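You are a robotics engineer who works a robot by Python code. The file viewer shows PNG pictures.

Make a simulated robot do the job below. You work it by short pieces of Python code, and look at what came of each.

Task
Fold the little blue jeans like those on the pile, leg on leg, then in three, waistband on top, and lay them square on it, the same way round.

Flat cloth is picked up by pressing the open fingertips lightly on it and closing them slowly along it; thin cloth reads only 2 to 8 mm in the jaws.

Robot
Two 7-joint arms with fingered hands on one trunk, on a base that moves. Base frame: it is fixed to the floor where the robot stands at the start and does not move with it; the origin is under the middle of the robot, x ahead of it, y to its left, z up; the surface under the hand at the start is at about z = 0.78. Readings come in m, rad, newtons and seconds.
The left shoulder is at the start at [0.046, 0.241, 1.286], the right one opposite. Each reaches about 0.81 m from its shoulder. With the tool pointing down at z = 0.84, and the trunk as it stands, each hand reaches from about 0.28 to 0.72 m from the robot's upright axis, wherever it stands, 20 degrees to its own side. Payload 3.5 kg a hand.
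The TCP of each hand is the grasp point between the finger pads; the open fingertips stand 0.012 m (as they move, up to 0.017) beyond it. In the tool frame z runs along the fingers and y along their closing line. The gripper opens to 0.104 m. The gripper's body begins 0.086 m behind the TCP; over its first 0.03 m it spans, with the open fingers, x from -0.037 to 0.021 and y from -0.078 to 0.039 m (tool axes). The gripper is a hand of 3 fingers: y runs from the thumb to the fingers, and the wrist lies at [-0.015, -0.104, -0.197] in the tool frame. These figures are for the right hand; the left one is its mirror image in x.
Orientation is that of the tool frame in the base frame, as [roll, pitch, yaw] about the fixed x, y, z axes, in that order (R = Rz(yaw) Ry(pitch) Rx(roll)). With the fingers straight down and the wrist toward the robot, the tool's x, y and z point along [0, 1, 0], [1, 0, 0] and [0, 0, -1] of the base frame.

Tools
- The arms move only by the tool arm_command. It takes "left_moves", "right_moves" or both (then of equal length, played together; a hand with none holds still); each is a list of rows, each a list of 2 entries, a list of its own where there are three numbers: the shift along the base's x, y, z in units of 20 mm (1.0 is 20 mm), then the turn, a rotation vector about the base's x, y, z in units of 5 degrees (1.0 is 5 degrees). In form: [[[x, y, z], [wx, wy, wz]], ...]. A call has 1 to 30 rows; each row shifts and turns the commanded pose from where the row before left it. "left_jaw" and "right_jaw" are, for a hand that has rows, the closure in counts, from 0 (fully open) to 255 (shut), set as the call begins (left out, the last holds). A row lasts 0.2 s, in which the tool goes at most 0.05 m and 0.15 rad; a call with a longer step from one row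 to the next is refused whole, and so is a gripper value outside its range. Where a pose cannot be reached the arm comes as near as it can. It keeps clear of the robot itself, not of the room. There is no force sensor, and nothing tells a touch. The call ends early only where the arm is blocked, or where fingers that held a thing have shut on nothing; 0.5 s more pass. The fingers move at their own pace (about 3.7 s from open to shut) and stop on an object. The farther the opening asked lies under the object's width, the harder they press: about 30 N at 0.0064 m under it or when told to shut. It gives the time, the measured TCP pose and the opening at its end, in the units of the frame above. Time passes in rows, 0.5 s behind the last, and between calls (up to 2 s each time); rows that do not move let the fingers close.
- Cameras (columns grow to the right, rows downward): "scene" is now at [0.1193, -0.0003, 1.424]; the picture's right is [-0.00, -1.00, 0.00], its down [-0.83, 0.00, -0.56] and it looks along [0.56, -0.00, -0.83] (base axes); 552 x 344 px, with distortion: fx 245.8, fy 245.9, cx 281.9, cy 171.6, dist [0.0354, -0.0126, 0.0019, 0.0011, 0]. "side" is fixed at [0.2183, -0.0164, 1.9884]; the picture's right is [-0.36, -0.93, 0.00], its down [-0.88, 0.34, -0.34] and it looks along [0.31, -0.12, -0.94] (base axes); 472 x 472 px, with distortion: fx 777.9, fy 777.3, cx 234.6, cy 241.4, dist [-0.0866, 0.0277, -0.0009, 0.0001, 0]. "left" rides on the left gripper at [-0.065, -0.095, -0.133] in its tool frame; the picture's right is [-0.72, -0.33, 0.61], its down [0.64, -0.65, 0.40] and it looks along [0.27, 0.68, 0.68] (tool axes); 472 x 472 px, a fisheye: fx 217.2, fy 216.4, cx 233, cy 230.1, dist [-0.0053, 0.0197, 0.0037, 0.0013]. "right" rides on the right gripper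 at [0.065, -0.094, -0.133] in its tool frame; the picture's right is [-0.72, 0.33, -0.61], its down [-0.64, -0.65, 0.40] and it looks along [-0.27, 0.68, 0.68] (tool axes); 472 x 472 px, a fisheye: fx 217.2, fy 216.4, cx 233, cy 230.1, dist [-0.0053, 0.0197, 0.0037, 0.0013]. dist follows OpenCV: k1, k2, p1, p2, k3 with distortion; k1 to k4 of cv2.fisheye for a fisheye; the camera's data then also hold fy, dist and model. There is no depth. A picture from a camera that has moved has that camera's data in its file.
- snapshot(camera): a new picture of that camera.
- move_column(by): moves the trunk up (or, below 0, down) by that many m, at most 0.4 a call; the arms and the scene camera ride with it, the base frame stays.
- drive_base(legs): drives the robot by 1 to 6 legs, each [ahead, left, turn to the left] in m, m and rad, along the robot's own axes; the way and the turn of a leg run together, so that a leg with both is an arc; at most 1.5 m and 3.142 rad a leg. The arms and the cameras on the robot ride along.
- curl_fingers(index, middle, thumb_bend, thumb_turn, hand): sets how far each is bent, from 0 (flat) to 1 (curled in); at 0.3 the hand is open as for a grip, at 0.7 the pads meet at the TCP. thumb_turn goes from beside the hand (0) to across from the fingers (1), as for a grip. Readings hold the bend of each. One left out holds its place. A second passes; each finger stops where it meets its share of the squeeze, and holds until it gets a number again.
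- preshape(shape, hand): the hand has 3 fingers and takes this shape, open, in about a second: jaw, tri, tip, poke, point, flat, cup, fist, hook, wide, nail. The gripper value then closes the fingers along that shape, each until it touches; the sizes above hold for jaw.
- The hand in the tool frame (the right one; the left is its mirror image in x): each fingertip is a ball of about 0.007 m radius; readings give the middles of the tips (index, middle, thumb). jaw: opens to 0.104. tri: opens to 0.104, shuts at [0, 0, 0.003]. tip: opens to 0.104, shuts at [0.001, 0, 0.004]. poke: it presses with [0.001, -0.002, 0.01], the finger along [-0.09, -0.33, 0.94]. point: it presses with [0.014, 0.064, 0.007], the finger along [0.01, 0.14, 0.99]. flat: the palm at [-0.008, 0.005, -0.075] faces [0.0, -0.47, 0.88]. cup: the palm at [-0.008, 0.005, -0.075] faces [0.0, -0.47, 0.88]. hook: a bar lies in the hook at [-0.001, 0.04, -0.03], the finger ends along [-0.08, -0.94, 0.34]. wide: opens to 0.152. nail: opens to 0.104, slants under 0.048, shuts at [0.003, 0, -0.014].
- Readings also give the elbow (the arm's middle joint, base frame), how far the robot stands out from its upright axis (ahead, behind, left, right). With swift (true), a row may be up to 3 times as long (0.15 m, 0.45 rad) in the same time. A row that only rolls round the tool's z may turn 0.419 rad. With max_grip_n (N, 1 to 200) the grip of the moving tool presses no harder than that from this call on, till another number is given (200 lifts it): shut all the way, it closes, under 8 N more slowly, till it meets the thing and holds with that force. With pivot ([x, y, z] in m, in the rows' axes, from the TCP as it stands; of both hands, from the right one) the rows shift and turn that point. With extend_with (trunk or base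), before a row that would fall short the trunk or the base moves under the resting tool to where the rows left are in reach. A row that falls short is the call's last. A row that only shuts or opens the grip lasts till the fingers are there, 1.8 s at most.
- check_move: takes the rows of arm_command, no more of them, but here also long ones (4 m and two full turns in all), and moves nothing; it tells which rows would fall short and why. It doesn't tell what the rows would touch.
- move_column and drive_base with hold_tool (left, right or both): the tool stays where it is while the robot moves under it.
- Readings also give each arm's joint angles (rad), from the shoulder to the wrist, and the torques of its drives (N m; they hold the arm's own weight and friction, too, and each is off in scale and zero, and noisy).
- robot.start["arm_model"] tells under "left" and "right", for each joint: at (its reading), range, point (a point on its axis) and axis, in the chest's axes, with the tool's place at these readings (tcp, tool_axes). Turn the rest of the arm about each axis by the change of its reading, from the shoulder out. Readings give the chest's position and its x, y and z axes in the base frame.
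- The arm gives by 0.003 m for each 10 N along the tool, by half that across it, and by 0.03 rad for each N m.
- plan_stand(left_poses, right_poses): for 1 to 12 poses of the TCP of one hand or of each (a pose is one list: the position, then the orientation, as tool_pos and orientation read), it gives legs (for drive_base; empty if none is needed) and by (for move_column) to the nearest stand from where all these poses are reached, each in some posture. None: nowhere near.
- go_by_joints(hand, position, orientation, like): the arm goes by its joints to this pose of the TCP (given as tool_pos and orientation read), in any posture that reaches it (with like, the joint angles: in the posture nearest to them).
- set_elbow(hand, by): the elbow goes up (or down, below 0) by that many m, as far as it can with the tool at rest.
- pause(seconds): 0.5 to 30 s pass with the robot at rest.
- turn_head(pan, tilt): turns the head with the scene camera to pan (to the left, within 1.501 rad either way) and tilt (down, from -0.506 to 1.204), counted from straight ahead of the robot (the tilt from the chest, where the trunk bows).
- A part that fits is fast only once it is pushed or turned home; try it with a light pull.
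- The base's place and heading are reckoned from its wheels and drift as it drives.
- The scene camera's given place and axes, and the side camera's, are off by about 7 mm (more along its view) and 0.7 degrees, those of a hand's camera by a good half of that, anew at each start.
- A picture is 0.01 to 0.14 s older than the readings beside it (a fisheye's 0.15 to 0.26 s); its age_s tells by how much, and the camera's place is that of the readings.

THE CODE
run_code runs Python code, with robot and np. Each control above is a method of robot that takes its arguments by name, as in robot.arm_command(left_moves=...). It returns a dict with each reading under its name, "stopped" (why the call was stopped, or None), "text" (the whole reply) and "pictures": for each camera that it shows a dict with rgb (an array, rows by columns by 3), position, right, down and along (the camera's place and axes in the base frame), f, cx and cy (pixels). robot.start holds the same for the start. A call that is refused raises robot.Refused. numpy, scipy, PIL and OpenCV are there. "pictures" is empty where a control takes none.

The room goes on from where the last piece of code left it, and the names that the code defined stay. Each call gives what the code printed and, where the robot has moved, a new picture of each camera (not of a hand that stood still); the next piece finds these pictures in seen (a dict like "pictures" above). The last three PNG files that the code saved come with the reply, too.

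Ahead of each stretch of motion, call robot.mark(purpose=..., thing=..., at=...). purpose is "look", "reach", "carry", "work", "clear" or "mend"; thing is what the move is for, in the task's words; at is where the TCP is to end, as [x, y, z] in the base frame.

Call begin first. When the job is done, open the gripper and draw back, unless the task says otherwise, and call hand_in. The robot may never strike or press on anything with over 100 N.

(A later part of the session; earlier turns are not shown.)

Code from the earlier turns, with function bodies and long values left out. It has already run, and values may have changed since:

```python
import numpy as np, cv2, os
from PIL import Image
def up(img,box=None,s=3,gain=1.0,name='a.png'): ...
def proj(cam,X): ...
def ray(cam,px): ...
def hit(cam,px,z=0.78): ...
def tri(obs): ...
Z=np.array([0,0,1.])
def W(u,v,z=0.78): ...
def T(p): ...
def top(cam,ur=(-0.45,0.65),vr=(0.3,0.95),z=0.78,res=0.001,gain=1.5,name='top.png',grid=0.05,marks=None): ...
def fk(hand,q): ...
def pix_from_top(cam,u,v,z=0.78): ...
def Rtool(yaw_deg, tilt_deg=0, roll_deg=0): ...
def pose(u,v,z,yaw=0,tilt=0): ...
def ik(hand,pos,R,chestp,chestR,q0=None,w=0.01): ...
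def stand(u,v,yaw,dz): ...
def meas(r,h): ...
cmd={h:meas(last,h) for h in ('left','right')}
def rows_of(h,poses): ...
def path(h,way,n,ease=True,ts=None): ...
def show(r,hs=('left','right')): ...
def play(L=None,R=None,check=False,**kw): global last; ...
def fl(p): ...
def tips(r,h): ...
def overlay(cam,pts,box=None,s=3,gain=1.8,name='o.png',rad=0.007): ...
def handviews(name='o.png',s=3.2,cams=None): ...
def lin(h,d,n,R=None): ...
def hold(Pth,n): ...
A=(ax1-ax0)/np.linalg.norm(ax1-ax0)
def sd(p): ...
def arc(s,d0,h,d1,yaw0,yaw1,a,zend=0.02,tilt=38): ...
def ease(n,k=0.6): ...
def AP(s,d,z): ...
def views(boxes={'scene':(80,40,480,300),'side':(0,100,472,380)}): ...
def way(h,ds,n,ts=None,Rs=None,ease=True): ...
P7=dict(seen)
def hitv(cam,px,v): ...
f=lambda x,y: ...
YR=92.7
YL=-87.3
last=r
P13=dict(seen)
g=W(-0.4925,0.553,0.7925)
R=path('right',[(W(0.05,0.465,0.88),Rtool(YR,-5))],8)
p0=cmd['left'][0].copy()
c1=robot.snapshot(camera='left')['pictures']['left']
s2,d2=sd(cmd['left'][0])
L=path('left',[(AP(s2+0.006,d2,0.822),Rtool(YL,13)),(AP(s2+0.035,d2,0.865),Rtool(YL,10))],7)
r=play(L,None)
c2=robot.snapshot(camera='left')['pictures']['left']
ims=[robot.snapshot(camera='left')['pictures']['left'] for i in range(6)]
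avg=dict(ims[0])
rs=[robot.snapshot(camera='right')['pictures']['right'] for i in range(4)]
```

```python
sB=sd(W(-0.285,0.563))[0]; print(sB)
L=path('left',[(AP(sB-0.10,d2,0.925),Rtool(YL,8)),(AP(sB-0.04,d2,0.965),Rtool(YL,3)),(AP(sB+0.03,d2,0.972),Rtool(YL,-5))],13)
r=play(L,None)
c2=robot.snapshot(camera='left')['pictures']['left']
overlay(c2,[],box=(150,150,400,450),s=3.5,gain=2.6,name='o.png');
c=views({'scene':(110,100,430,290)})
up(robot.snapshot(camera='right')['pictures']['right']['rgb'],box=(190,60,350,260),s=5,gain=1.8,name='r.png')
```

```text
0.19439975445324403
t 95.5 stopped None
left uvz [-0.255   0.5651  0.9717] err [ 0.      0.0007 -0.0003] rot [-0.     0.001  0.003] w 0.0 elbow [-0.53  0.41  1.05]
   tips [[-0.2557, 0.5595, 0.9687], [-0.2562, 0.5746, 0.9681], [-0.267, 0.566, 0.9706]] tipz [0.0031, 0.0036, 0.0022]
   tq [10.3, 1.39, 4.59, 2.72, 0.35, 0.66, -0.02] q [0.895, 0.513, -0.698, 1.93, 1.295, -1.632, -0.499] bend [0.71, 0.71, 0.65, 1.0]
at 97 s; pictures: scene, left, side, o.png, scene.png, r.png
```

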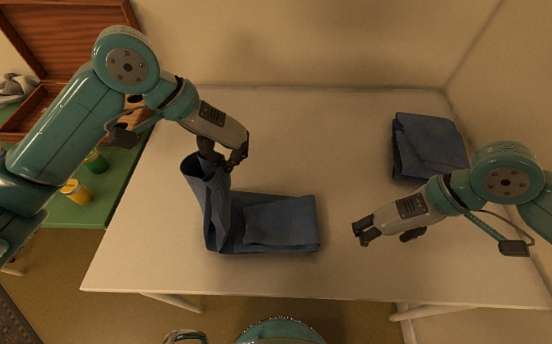

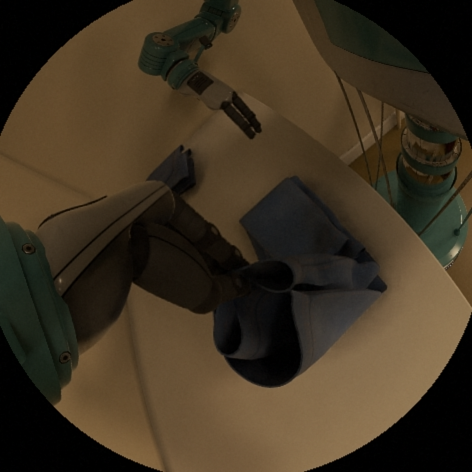

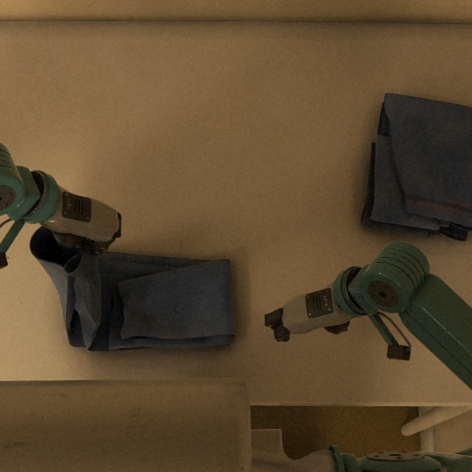

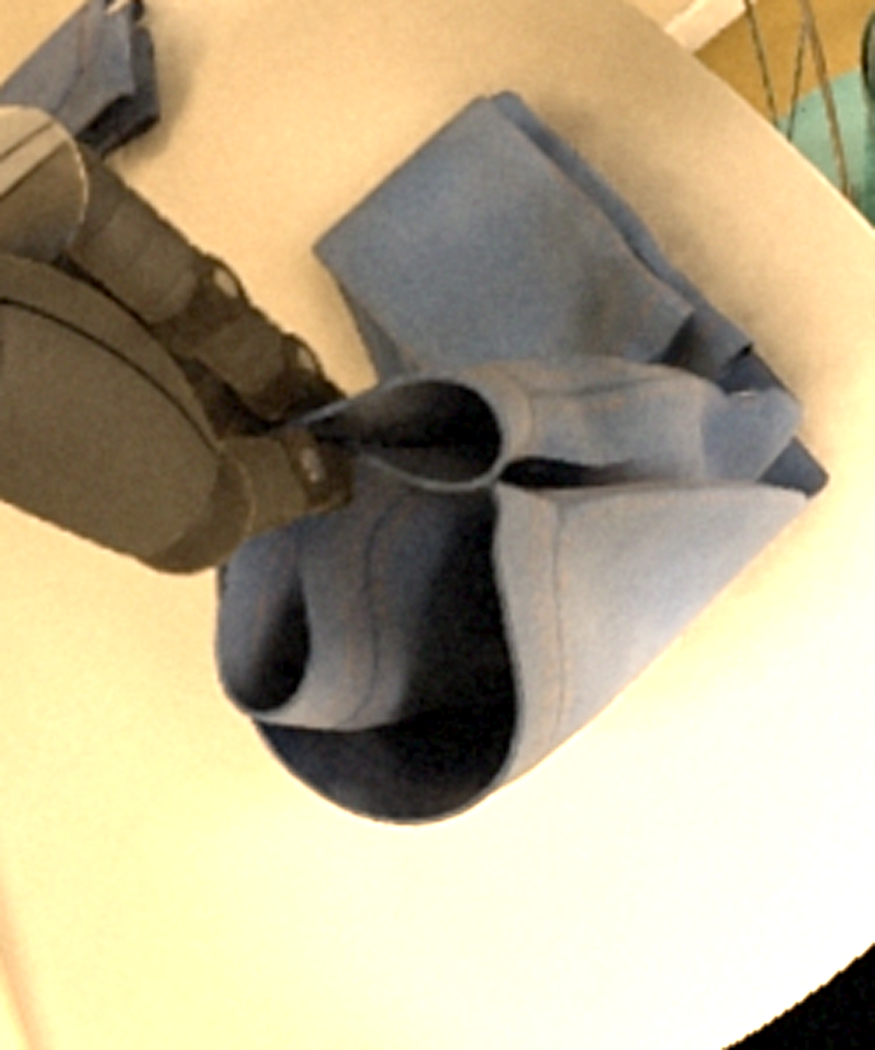

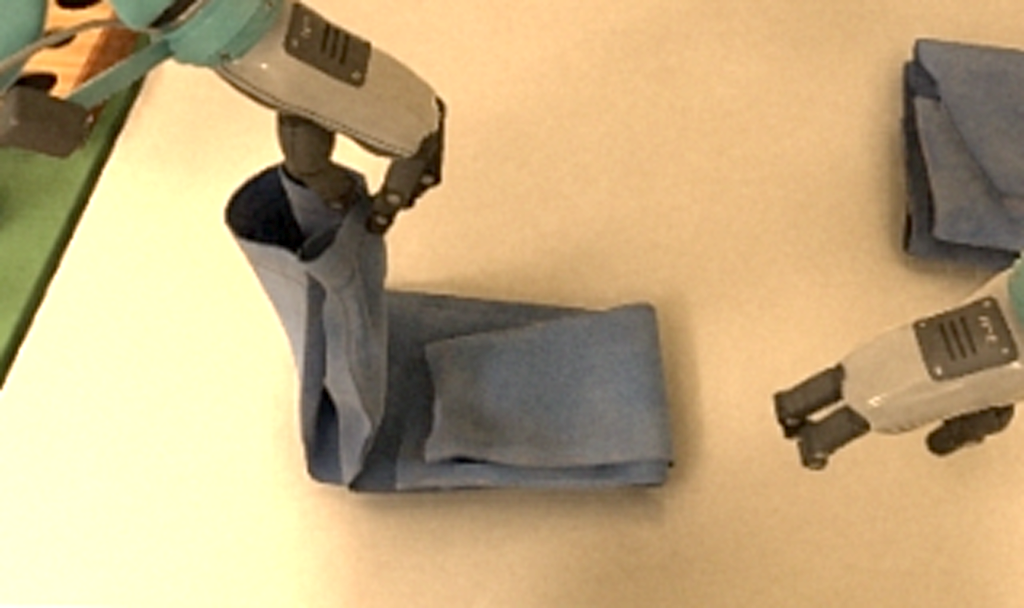

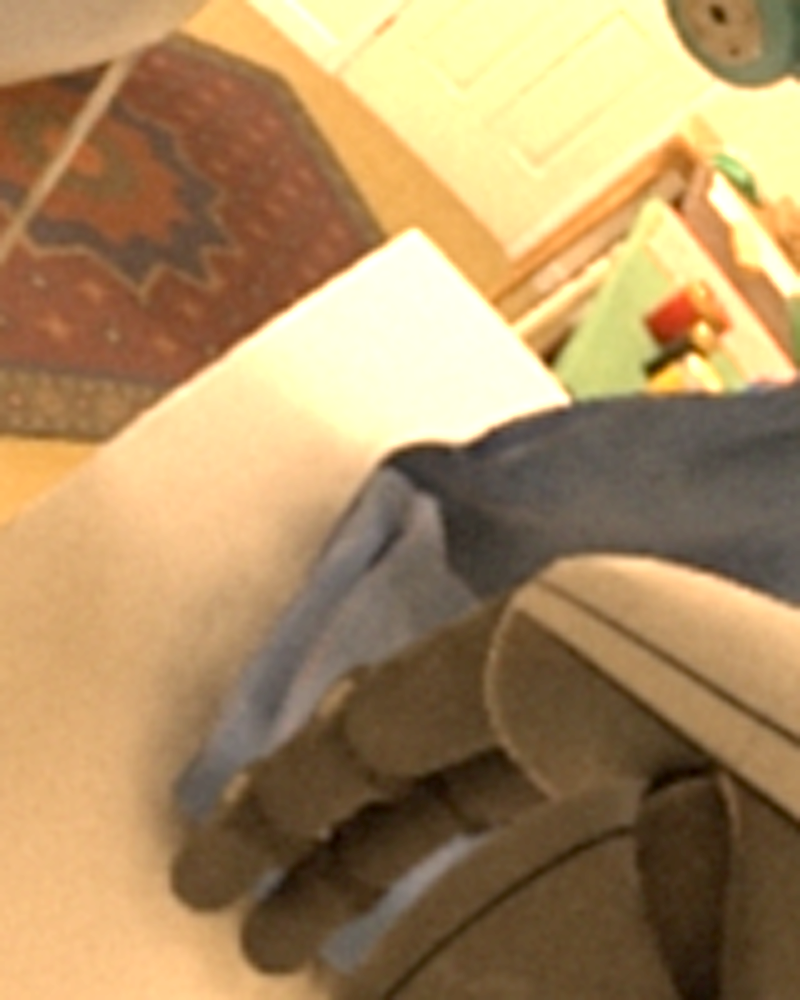

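```python
L=path('left',[(AP(sB+0.10,d2,0.945),Rtool(YL,-14)),(AP(sB+0.16,d2,0.893),Rtool(YL,-21)),(AP(sB+0.192,d2,0.848),Rtool(YL,-25))],13)
print(robot.check_move(left_moves=rows_of('left',L))['text'])
r=play(L,None)
c2=robot.snapshot(camera='left')['pictures']['left']
overlay(c2,[],box=(150,150,450,460),s=3.3,gain=2.6,name='o.png');
c=views({'scene':(170,120,430,290)})
up(robot.snapshot(camera='right')['pictures']['right']['rgb'],box=(190,100,350,290),s=5,gain=1.8,name='r.png')
```

```text
every row is in reach
left fingertips at the last pose, as now bent (base frame): [[0.562, -0.118, 0.845], [0.577, -0.124, 0.844], [0.573, -0.112, 0.851]]
t 100.9 stopped None
left uvz [-0.0931  0.573   0.8471] err [ 0.0001  0.001  -0.0009] rot [-0.     0.003 -0.   ] w 0.0 elbow [-0.35  0.46  1.06]
   tips [[-0.0957, 0.5663, 0.8456], [-0.0955, 0.5825, 0.844], [-0.1052, 0.5739, 0.8507]] tipz [0.0026, 0.0036, 0.0019]
   tq [12.07, -3.32, 4.66, 3.73, 0.21, 0.28, -0.02] q [1.086, -0.049, -1.269, 1.262, 0.974, -1.466, -0.356] bend [0.72, 0.71, 0.66, 1.0]
at 101 s; pictures: scene, left, side, o.png, scene.png, r.png
```

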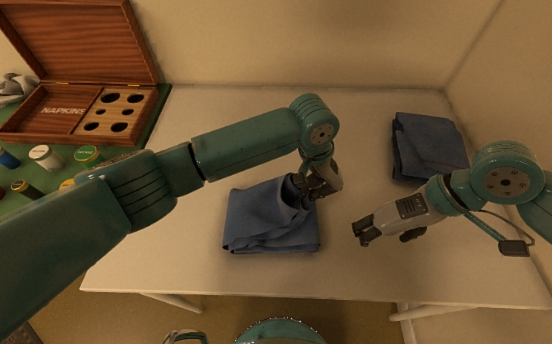

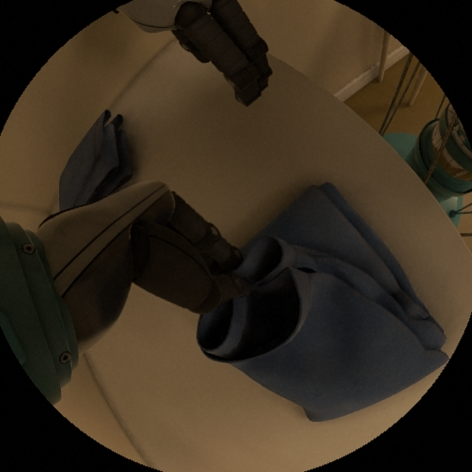

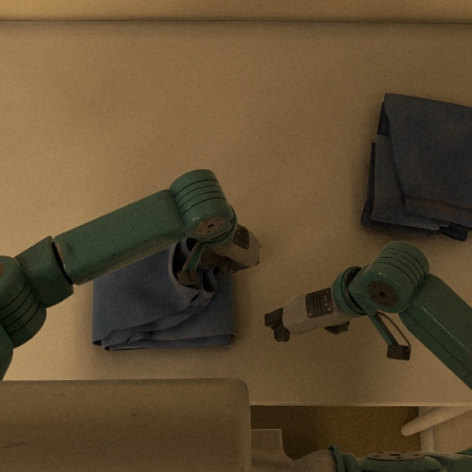

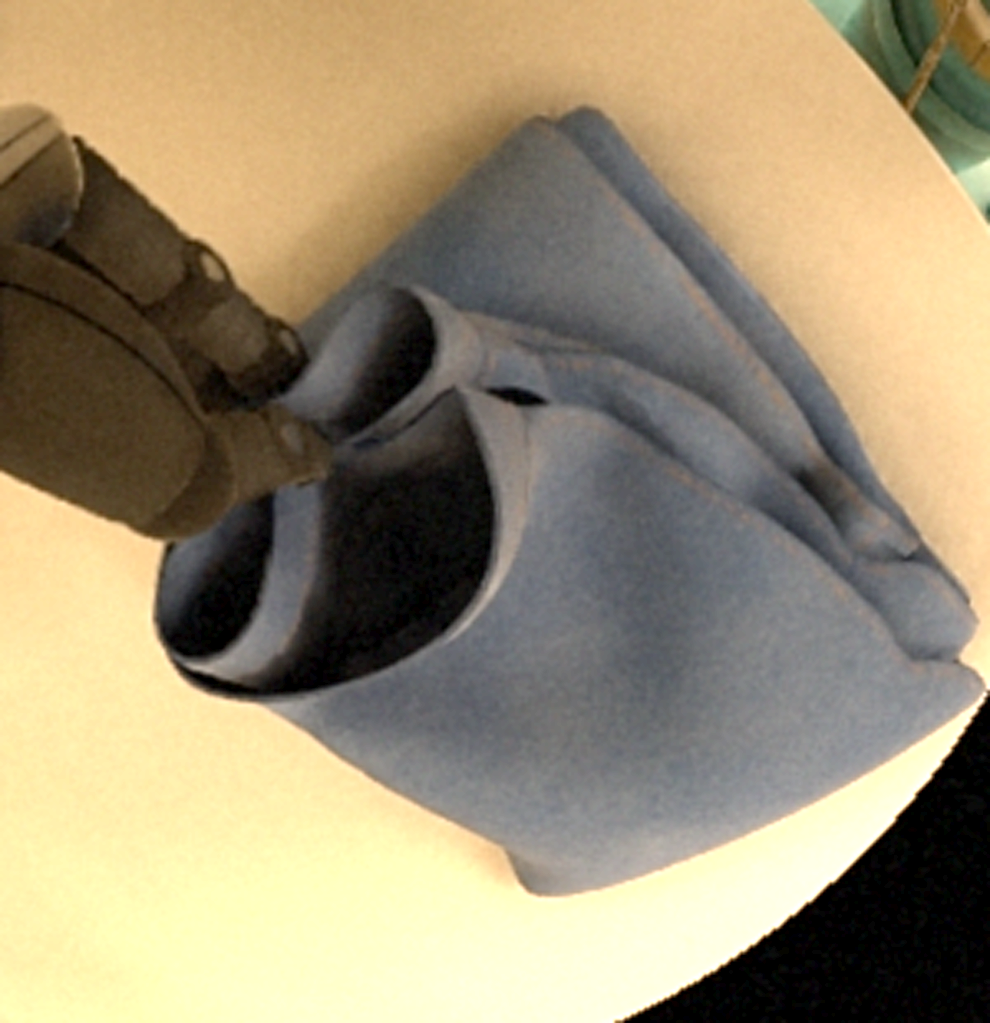

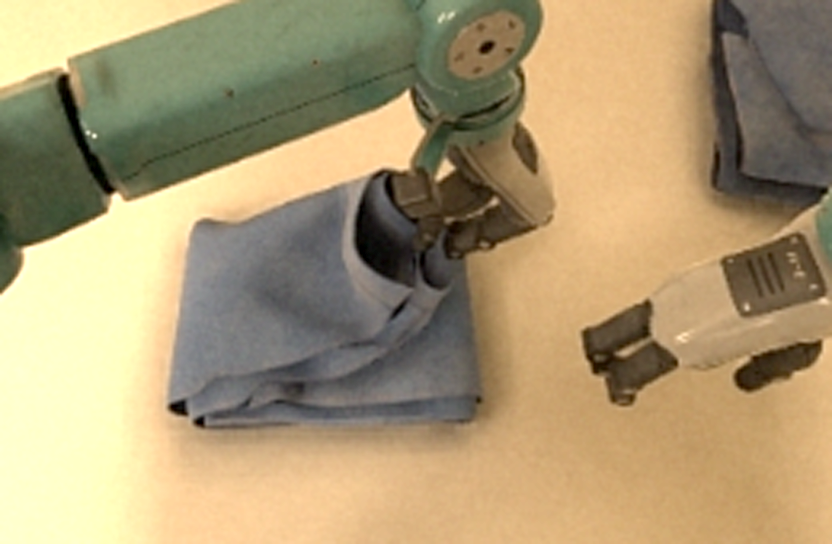

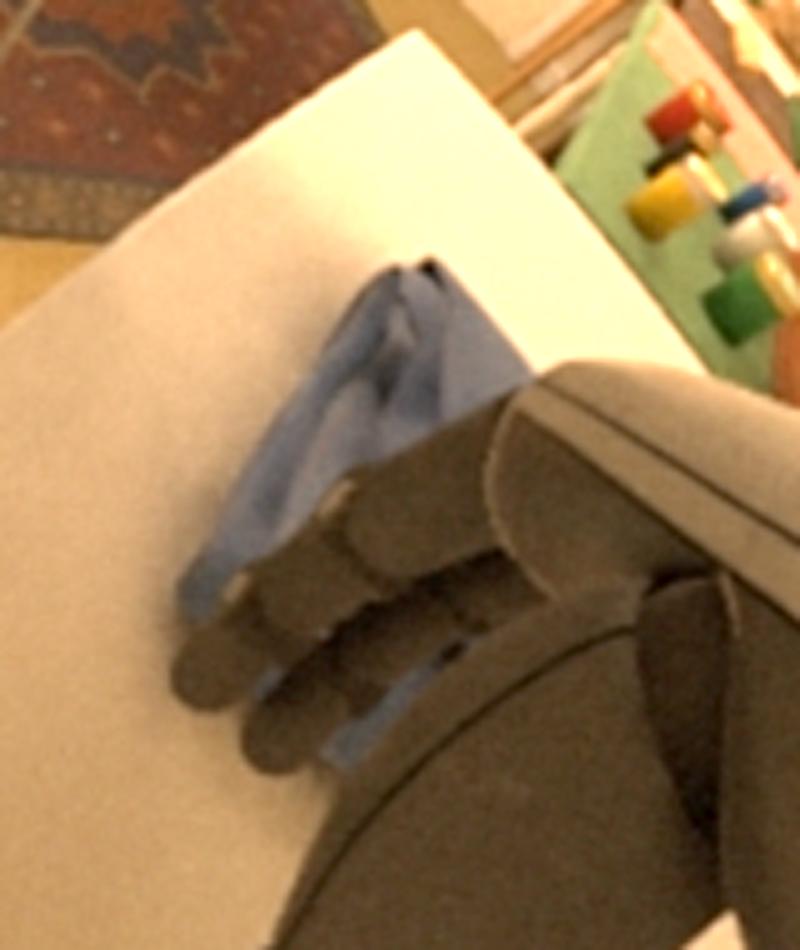

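```python
L=path('left',[(AP(sB+0.209,d2-0.003,0.822),Rtool(YL,-40))],6)
print(robot.check_move(left_moves=rows_of('left',L))['text'])
r=play(L,None)
c2=robot.snapshot(camera='left')['pictures']['left']
overlay(c2,[],box=(150,150,470,470),s=3.2,gain=2.6,name='o.png');
c=views({'scene':(170,120,430,290),'side':(60,200,300,370)})
```

```text
every row is in reach
left fingertips at the last pose, as now bent (base frame): [[0.554, -0.132, 0.82], [0.569, -0.138, 0.818], [0.564, -0.128, 0.827]]
t 102.7 stopped None
left uvz [-0.076   0.5708  0.822 ] err [0.0001 0.0009 0.    ] rot [-0.     0.     0.001] w 0.0 elbow [-0.27  0.45  1.1 ]
   tips [[-0.079, 0.5646, 0.8215], [-0.0791, 0.5803, 0.8195], [-0.0868, 0.5717, 0.8285]] tipz [0.0025, 0.0036, 0.0019]
   tq [11.55, -4.08, 3.4, 2.65, 0.12, 0.01, 0.04] q [1.189, -0.344, -1.494, 0.78, 1.049, -1.461, -0.391] bend [0.72, 0.71, 0.66, 1.0]
at 103 s; pictures: scene, left, side, o.png, scene.png, side.png
```

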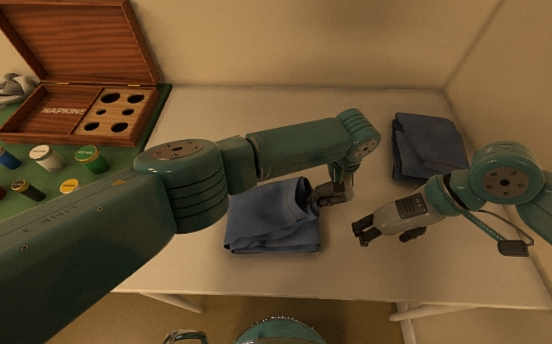

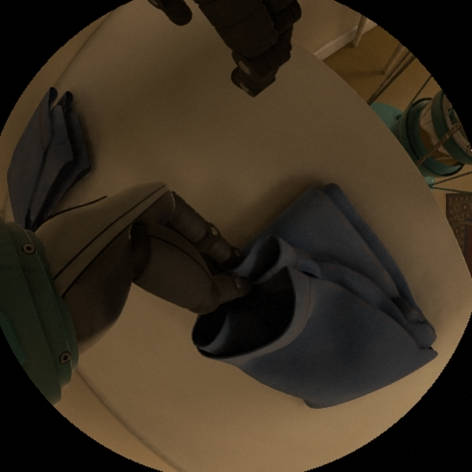

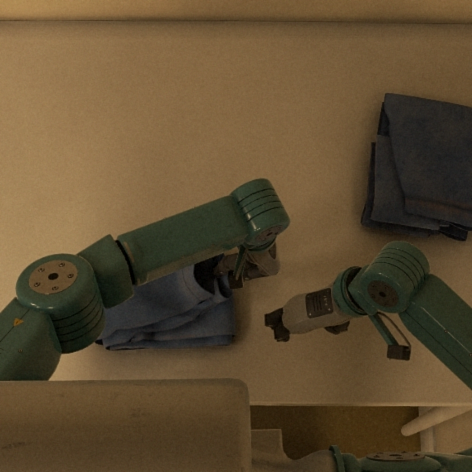

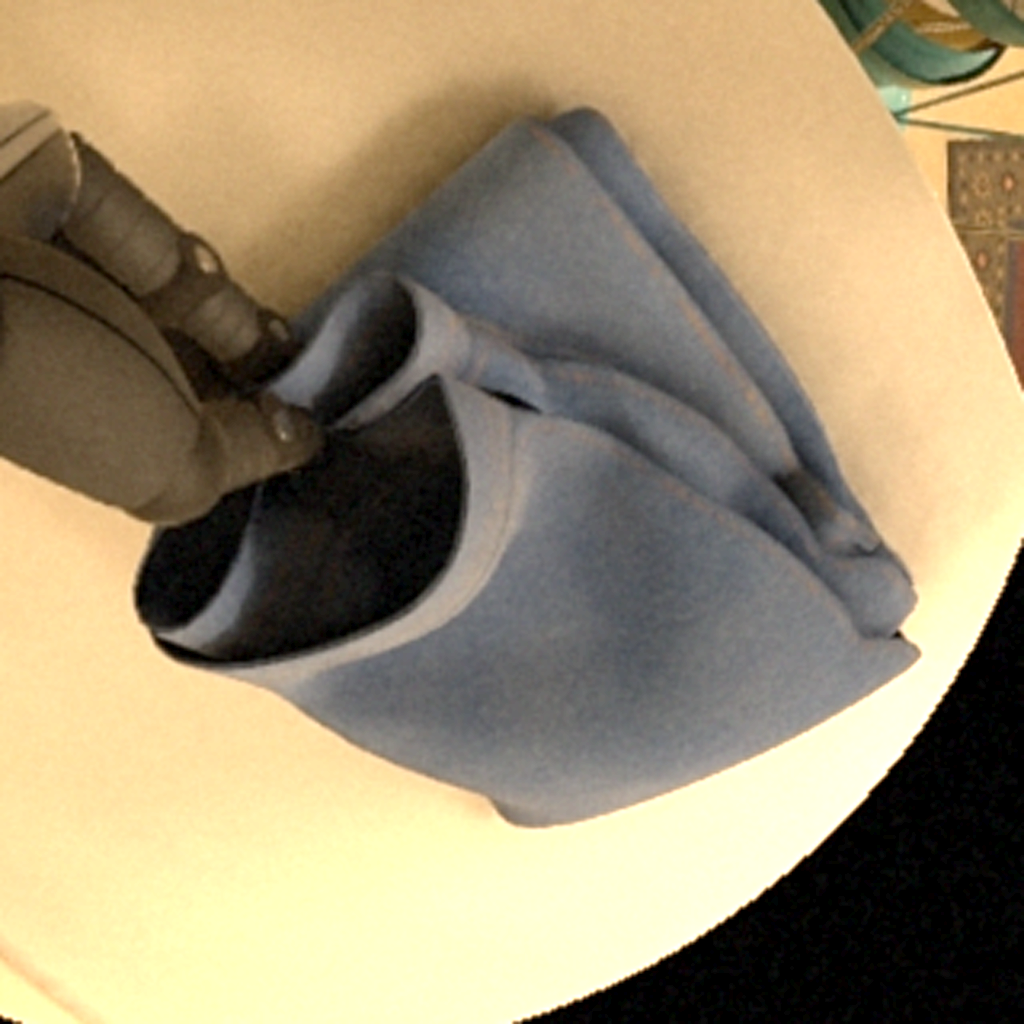

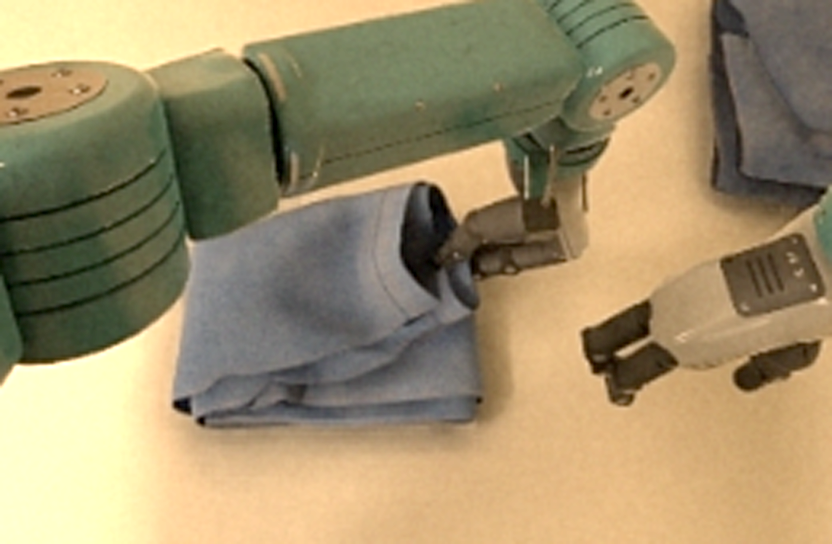

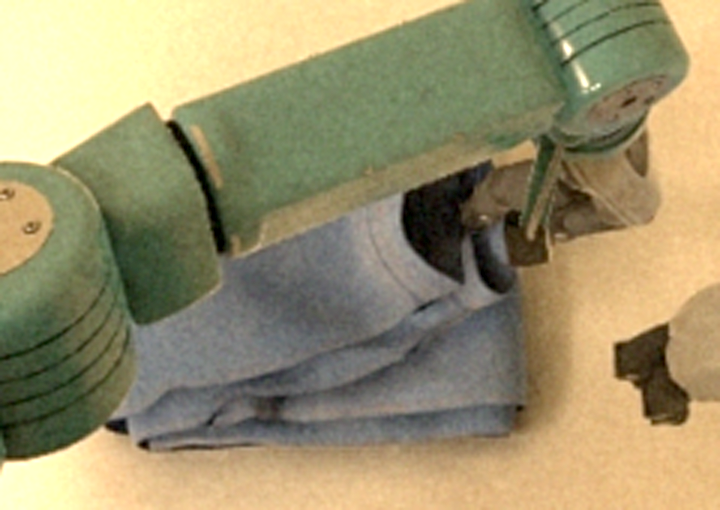

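```python
robot.mark(purpose='clear',thing='waistband of the little blue jeans',at=fl(cmd['left'][0]+0.035*A+0.07*Z))
L=way('left',[0.005*Z+0.004*A,0.012*Z+0.04*A,0.07*Z+0.035*A],11,ts=[0,0.35,0.68,1],ease=False,Rs=[Rtool(YL,-37),Rtool(YL,-26),Rtool(YL,-15)])
print(robot.check_move(left_moves=rows_of('left',L))['text'])
r=play(L,None,left_jaw=195)
c2=robot.snapshot(camera='left')['pictures']['left']
overlay(c2,[],box=(150,150,470,470),s=3.2,gain=2.6,name='o.png');
c=views({'scene':(170,120,430,290),'side':(60,200,300,370)})
```

```text
every row is in reach
left fingertips at the last pose, as now bent (base frame): [[0.543, -0.166, 0.89], [0.558, -0.172, 0.887], [0.554, -0.159, 0.892]]
t 105.7 stopped None
left uvz [-0.0413  0.5726  0.8915] err [-0.0002  0.001  -0.0005] rot [0.002 0.002 0.001] w 0.0257 elbow [-0.35  0.49  1.12]
   tips [[-0.0237, 0.5667, 0.8825], [-0.0232, 0.5849, 0.8825], [-0.0613, 0.572, 0.8932]] tipz [0.0042, 0.0038, 0.0036]
   tq [11.71, -2.51, 5.51, 1.84, 0.25, 0.28, -0.02] q [1.323, -0.044, -1.487, 1.295, 1.285, -1.192, -0.234] bend [0.61, 0.61, 0.6, 1.0]
at 106 s; pictures: scene, left, side, o.png, scene.png, side.png
```

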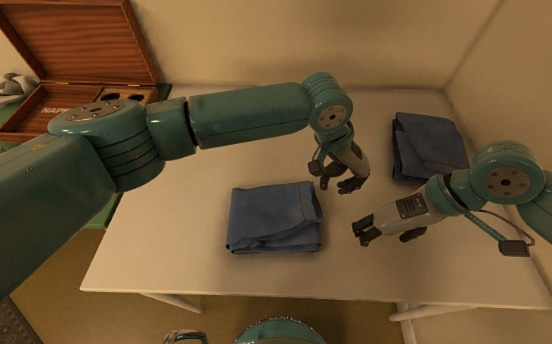

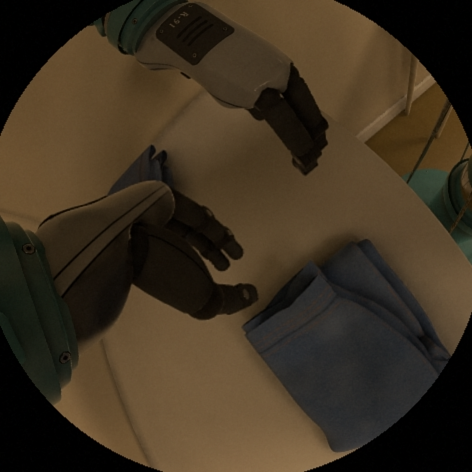

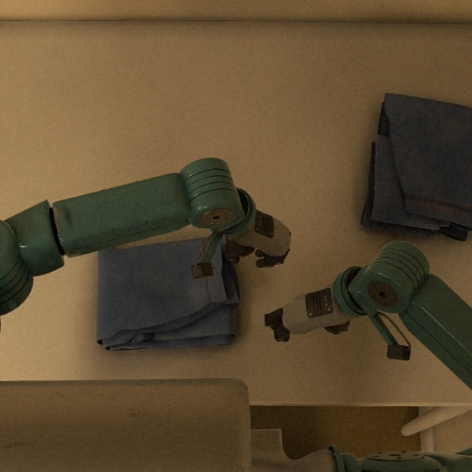

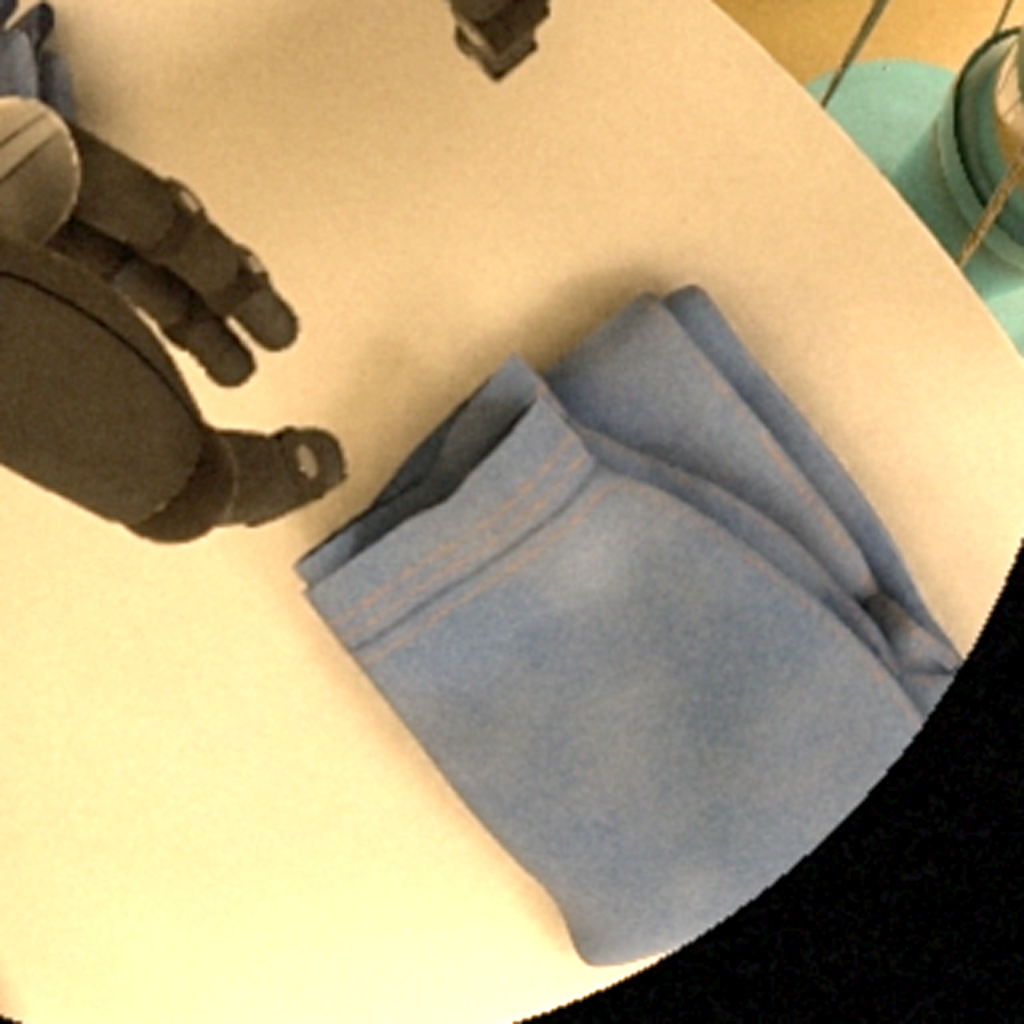

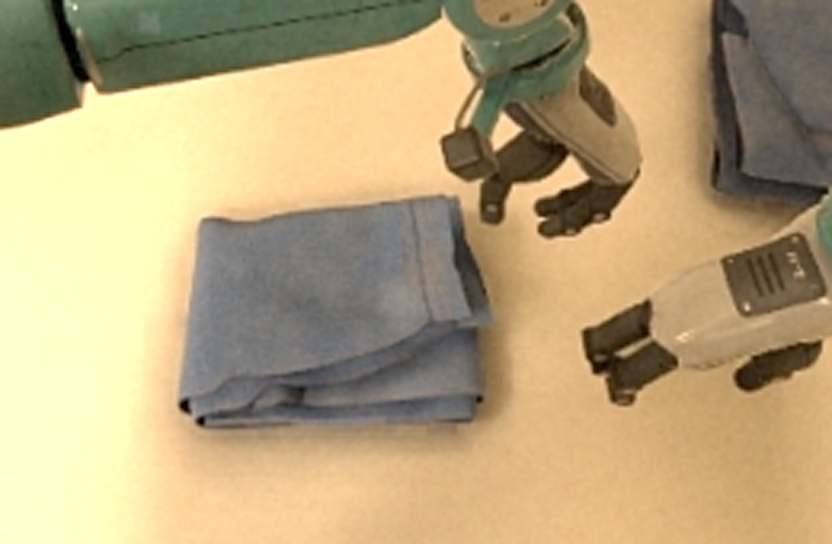

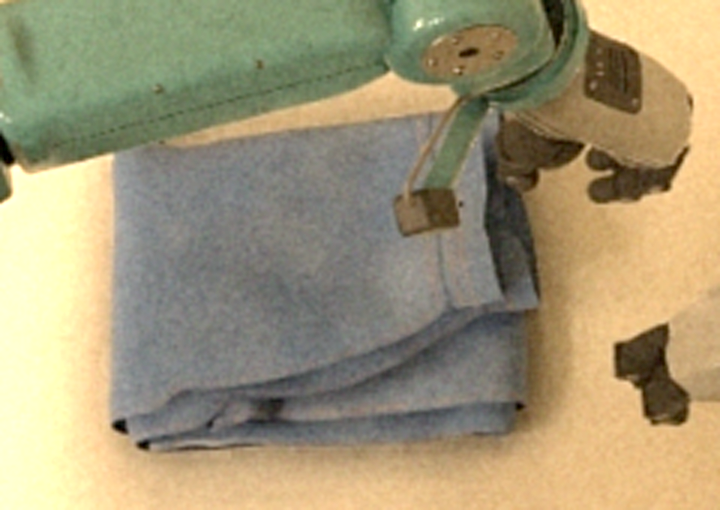

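```python
P14=dict(seen); P14['right']=robot.snapshot(camera='right')['pictures']['right']
k=dict(ur=(-0.32,0.0),vr=(0.42,0.68),res=0.0005,z=0.81,grid=0.02)
a=np.hstack([top(P14['side'],name=None,gain=2.4,**k),top(P14['scene'],name=None,gain=2.1,**k)])
b=np.hstack([top(P14['left'],name=None,gain=2.6,**k),top(P14['right'],name=None,gain=1.9,**k)])
Image.fromarray(np.vstack([a,b])).save('t.png')
k=dict(ur=(0.1,0.44),vr=(0.58,0.94),res=0.0005,z=0.815,grid=0.02)
Image.fromarray(np.hstack([top(P13['side'],name=None,gain=2.6,**k),top(P7['scene'],name=None,gain=2.2,**k)])).save('t2.png')
print(T(P14['left']['position']))
```

```text
[-0.09390149  0.50499054  1.0447    ]
at 106 s; pictures: t.png, t2.png
```

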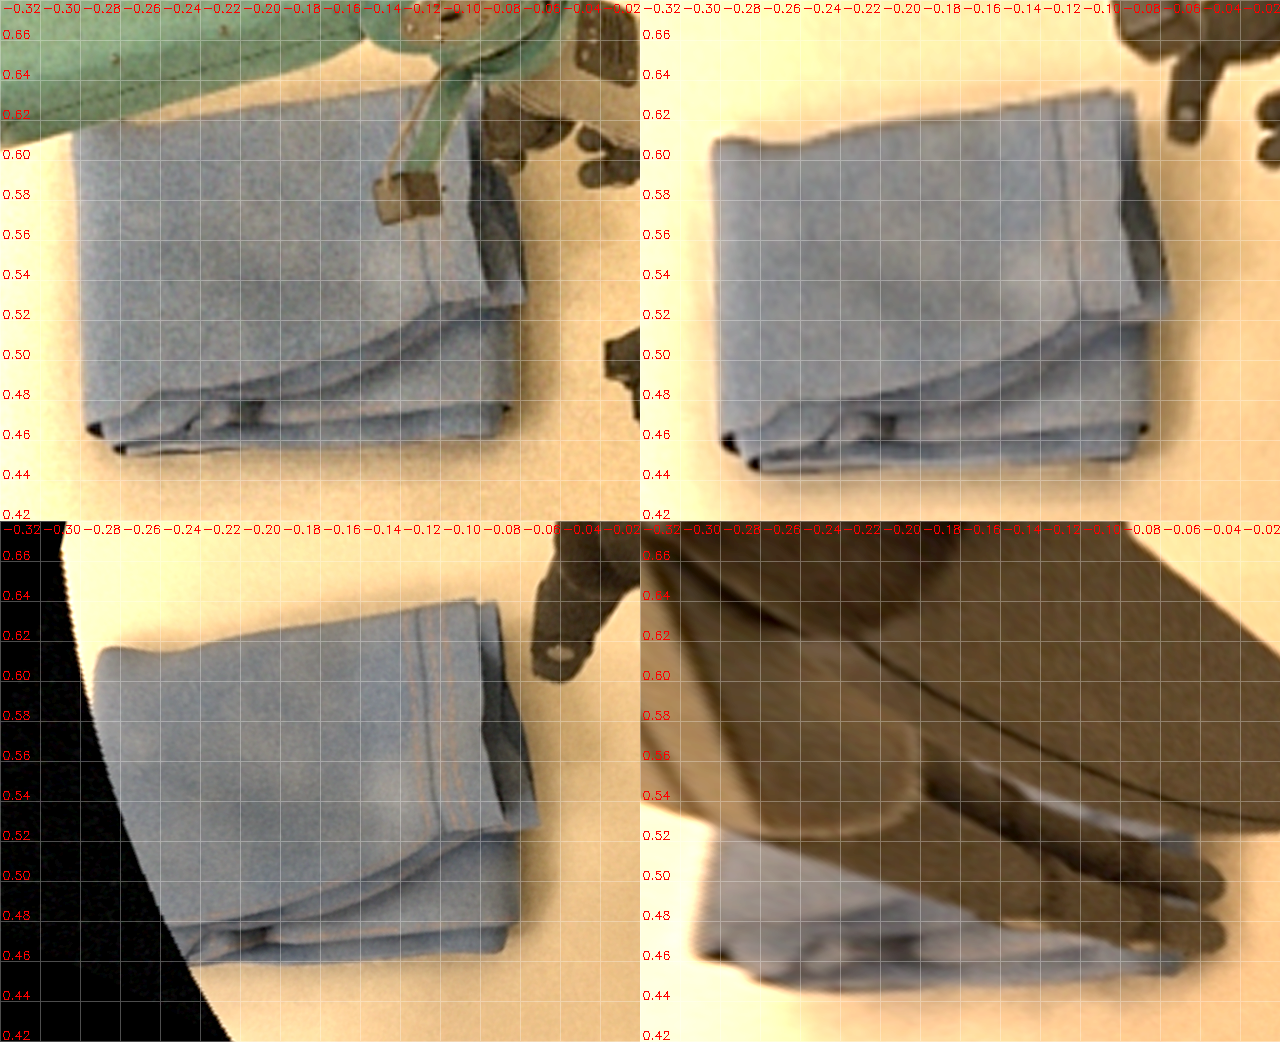

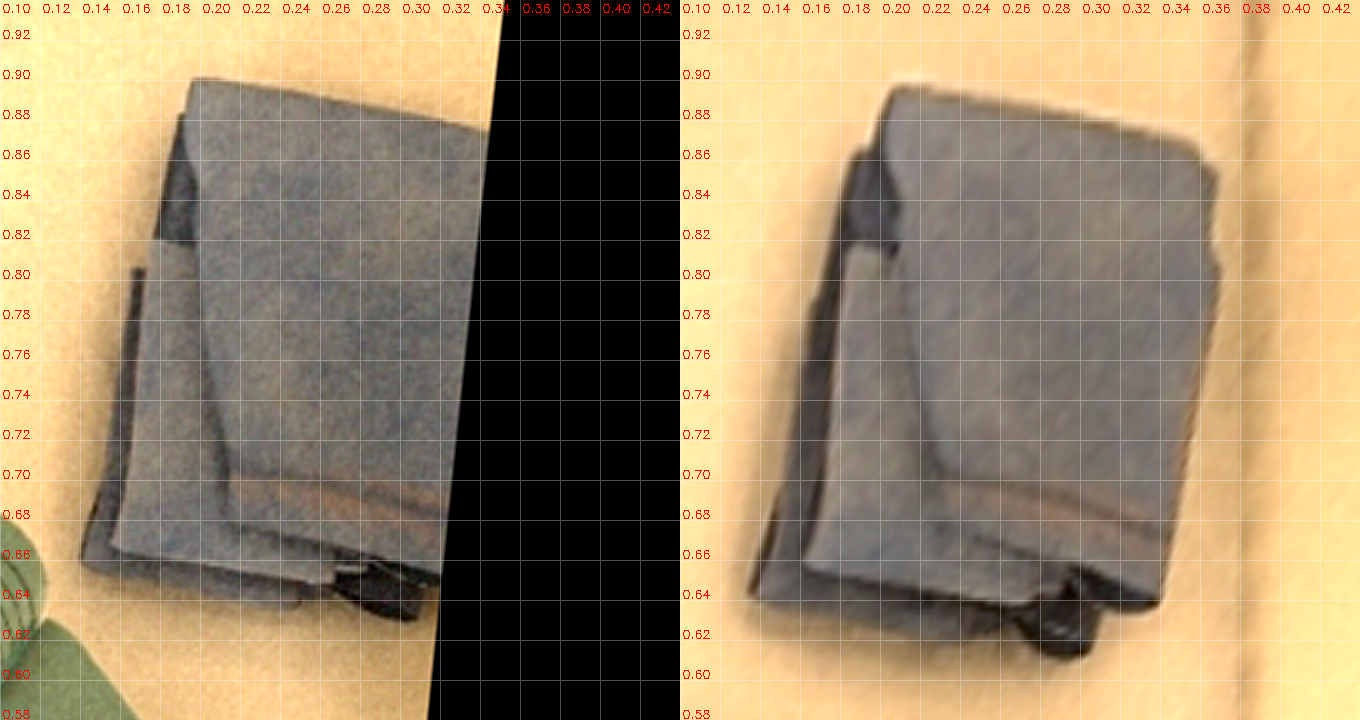

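```python
F=W(-0.1145,0.558,0.800)
def pinchpose(F,w,t,yaw=YR):
    R=Rtool(yaw,t); return F-R[:,1]*w-R[:,2]*0.0038,R
g,Rg=pinchpose(F,0.0372,9.5); print(T(g))
robot.mark(purpose='reach',thing='folded little blue jeans',at=fl(g))
L=path('left',[(W(-0.2,0.56,0.92),Rtool(YL,-8)),(W(-0.42,0.53,0.93),Rtool(-75,0))],13)
R=path('right',[(W(0.0,0.50,0.88),Rtool(YR,0)),(g+0.06*Z+0.01*A,Rtool(YR,8)),(g+0.04*Z,Rg)],13)
r=play(L,R); print(r['stands out'])
c2=robot.snapshot(camera='right')['pictures']['right']
overlay(c2,[t-0.04*Z for t in tips(last,'right')],box=(110,130,350,400),s=3.6,gain=2.0,name='o.png');
top(c2,ur=(-0.2,0.02),vr=(0.43,0.66),z=0.805,res=0.0003,gain=2,name='t.png',grid=0.02,marks=[T(t) for t in tips(last,'right')]);
```

```text
[-0.07723159  0.55979966  0.79760811]
t 108.9 stopped None
left uvz [-0.4194  0.5312  0.9297] err [ 0.0006  0.0011 -0.0003] rot [ 0.003 -0.005  0.001] w 0.0257 elbow [-0.68  0.29  1.17]
   tips [[-0.3992, 0.5297, 0.9256], [-0.4026, 0.5475, 0.926], [-0.4386, 0.5264, 0.926]] tipz [0.0042, 0.0038, 0.0036]
   tq [7.48, 4.79, 5.0, 1.38, 0.33, 0.28, 0.07] q [1.051, 1.316, -1.194, 2.03, 1.787, -0.925, -0.808] bend [0.61, 0.61, 0.6, 1.0]
right uvz [-0.0786  0.5598  0.8367] err [-0.0014  0.     -0.0009] rot [-0.002 -0.003  0.001] w 0.0595 elbow [0.21 0.35 0.98]
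   tips [[-0.116, 0.5523, 0.8396], [-0.1149, 0.5684, 0.8382], [-0.0421, 0.5614, 0.8276]] tipz [0.0033, 0.0043, 0.0031]
   tq [10.01, 1.47, 4.02, 4.58, 0.64, 0.25, 0.07] q [0.55, 0.483, -0.651, 1.7, 1.309, -1.285, -0.99] bend [0.47, 0.47, 0.47, 1.0]
[0.48, 0.24, 0.59, 0.44]
at 109 s; pictures: scene, right, left, side, o.png, t.png
```

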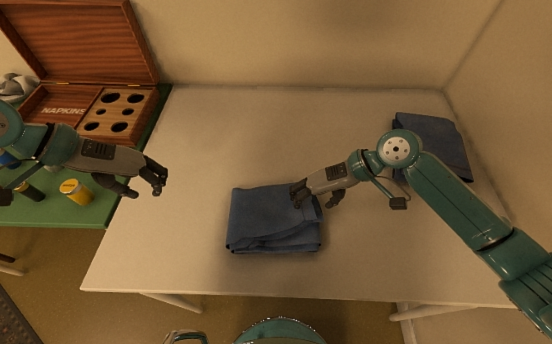

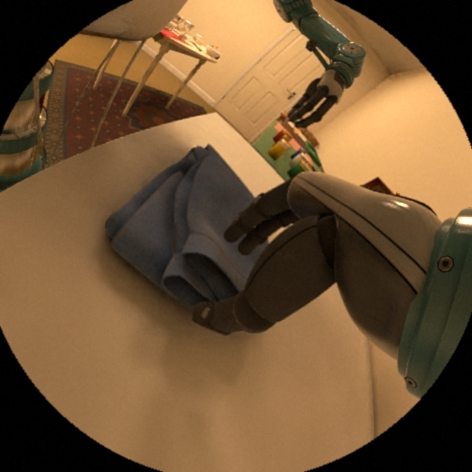

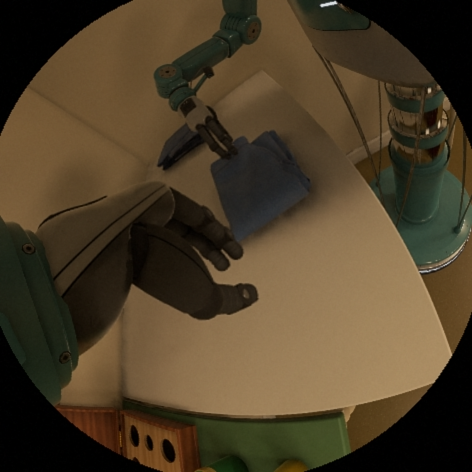

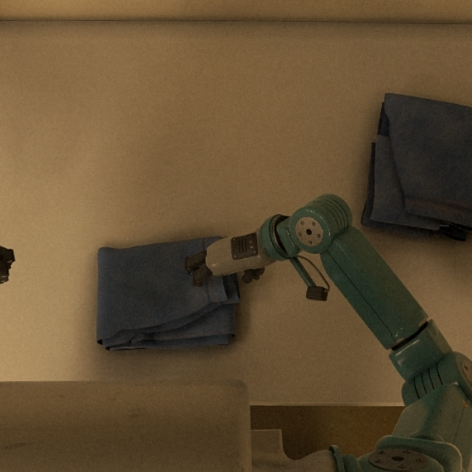

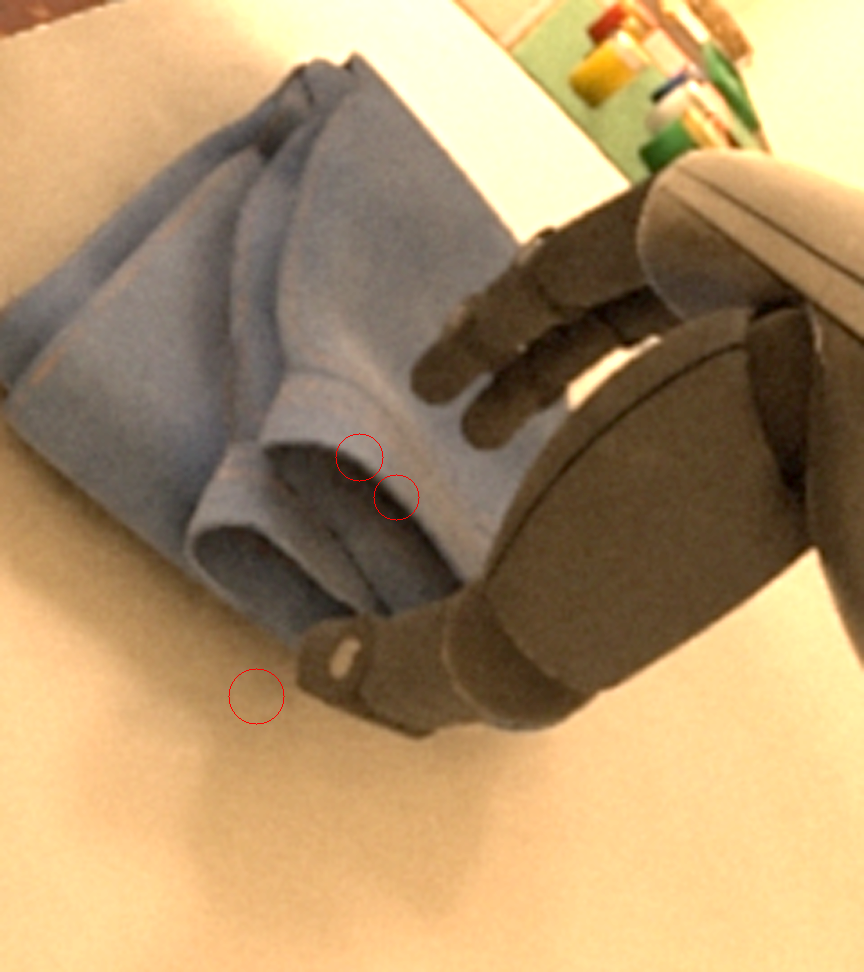

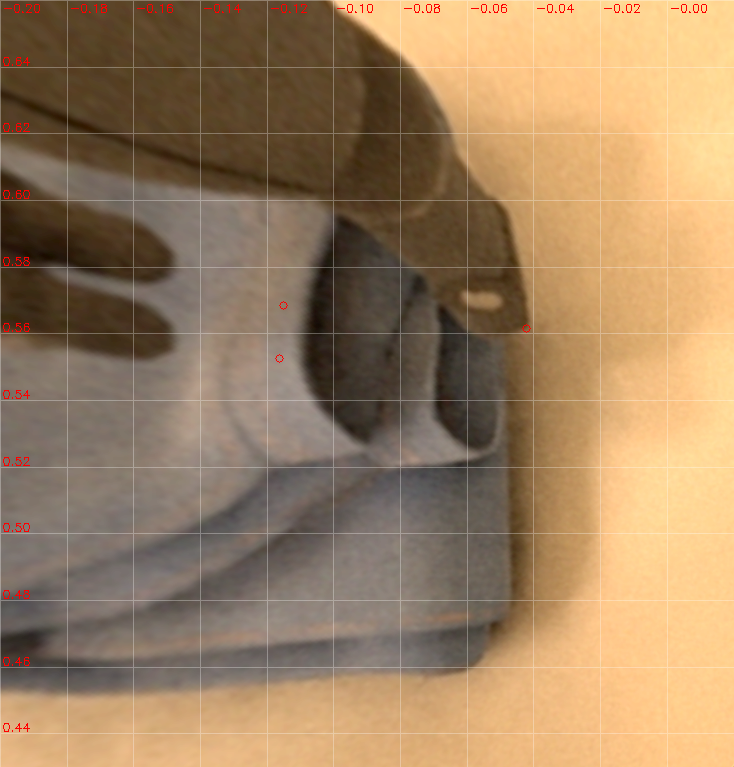

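```python
R=path('right',[(g-0.0015*Z,Rg)],6)
r=play(None,R)
c2=robot.snapshot(camera='right')['pictures']['right']
overlay(c2,[],box=(110,130,350,400),s=3.6,gain=2.0,name='o.png');
up(robot.snapshot(camera='scene')['pictures']['scene']['rgb'],box=(210,150,390,280),s=6,gain=2,name='s.png')
```

```text
t 110.6 stopped None
right uvz [-0.0791  0.5604  0.7991] err [-0.0018  0.0006  0.003 ] rot [0.002 0.005 0.001] w 0.0589 elbow [0.21 0.35 0.98]
   tips [[-0.1158, 0.5525, 0.8023], [-0.1151, 0.5698, 0.8028], [-0.0427, 0.562, 0.7897]] tipz [0.0031, 0.0024, 0.0031]
   tq [7.76, 1.84, 2.32, 2.84, -0.03, 0.03, -0.04] q [0.517, 0.456, -0.667, 1.592, 1.309, -1.223, -1.103] bend [0.47, 0.48, 0.47, 1.0]
at 111 s; pictures: scene, right, side, o.png, s.png
```

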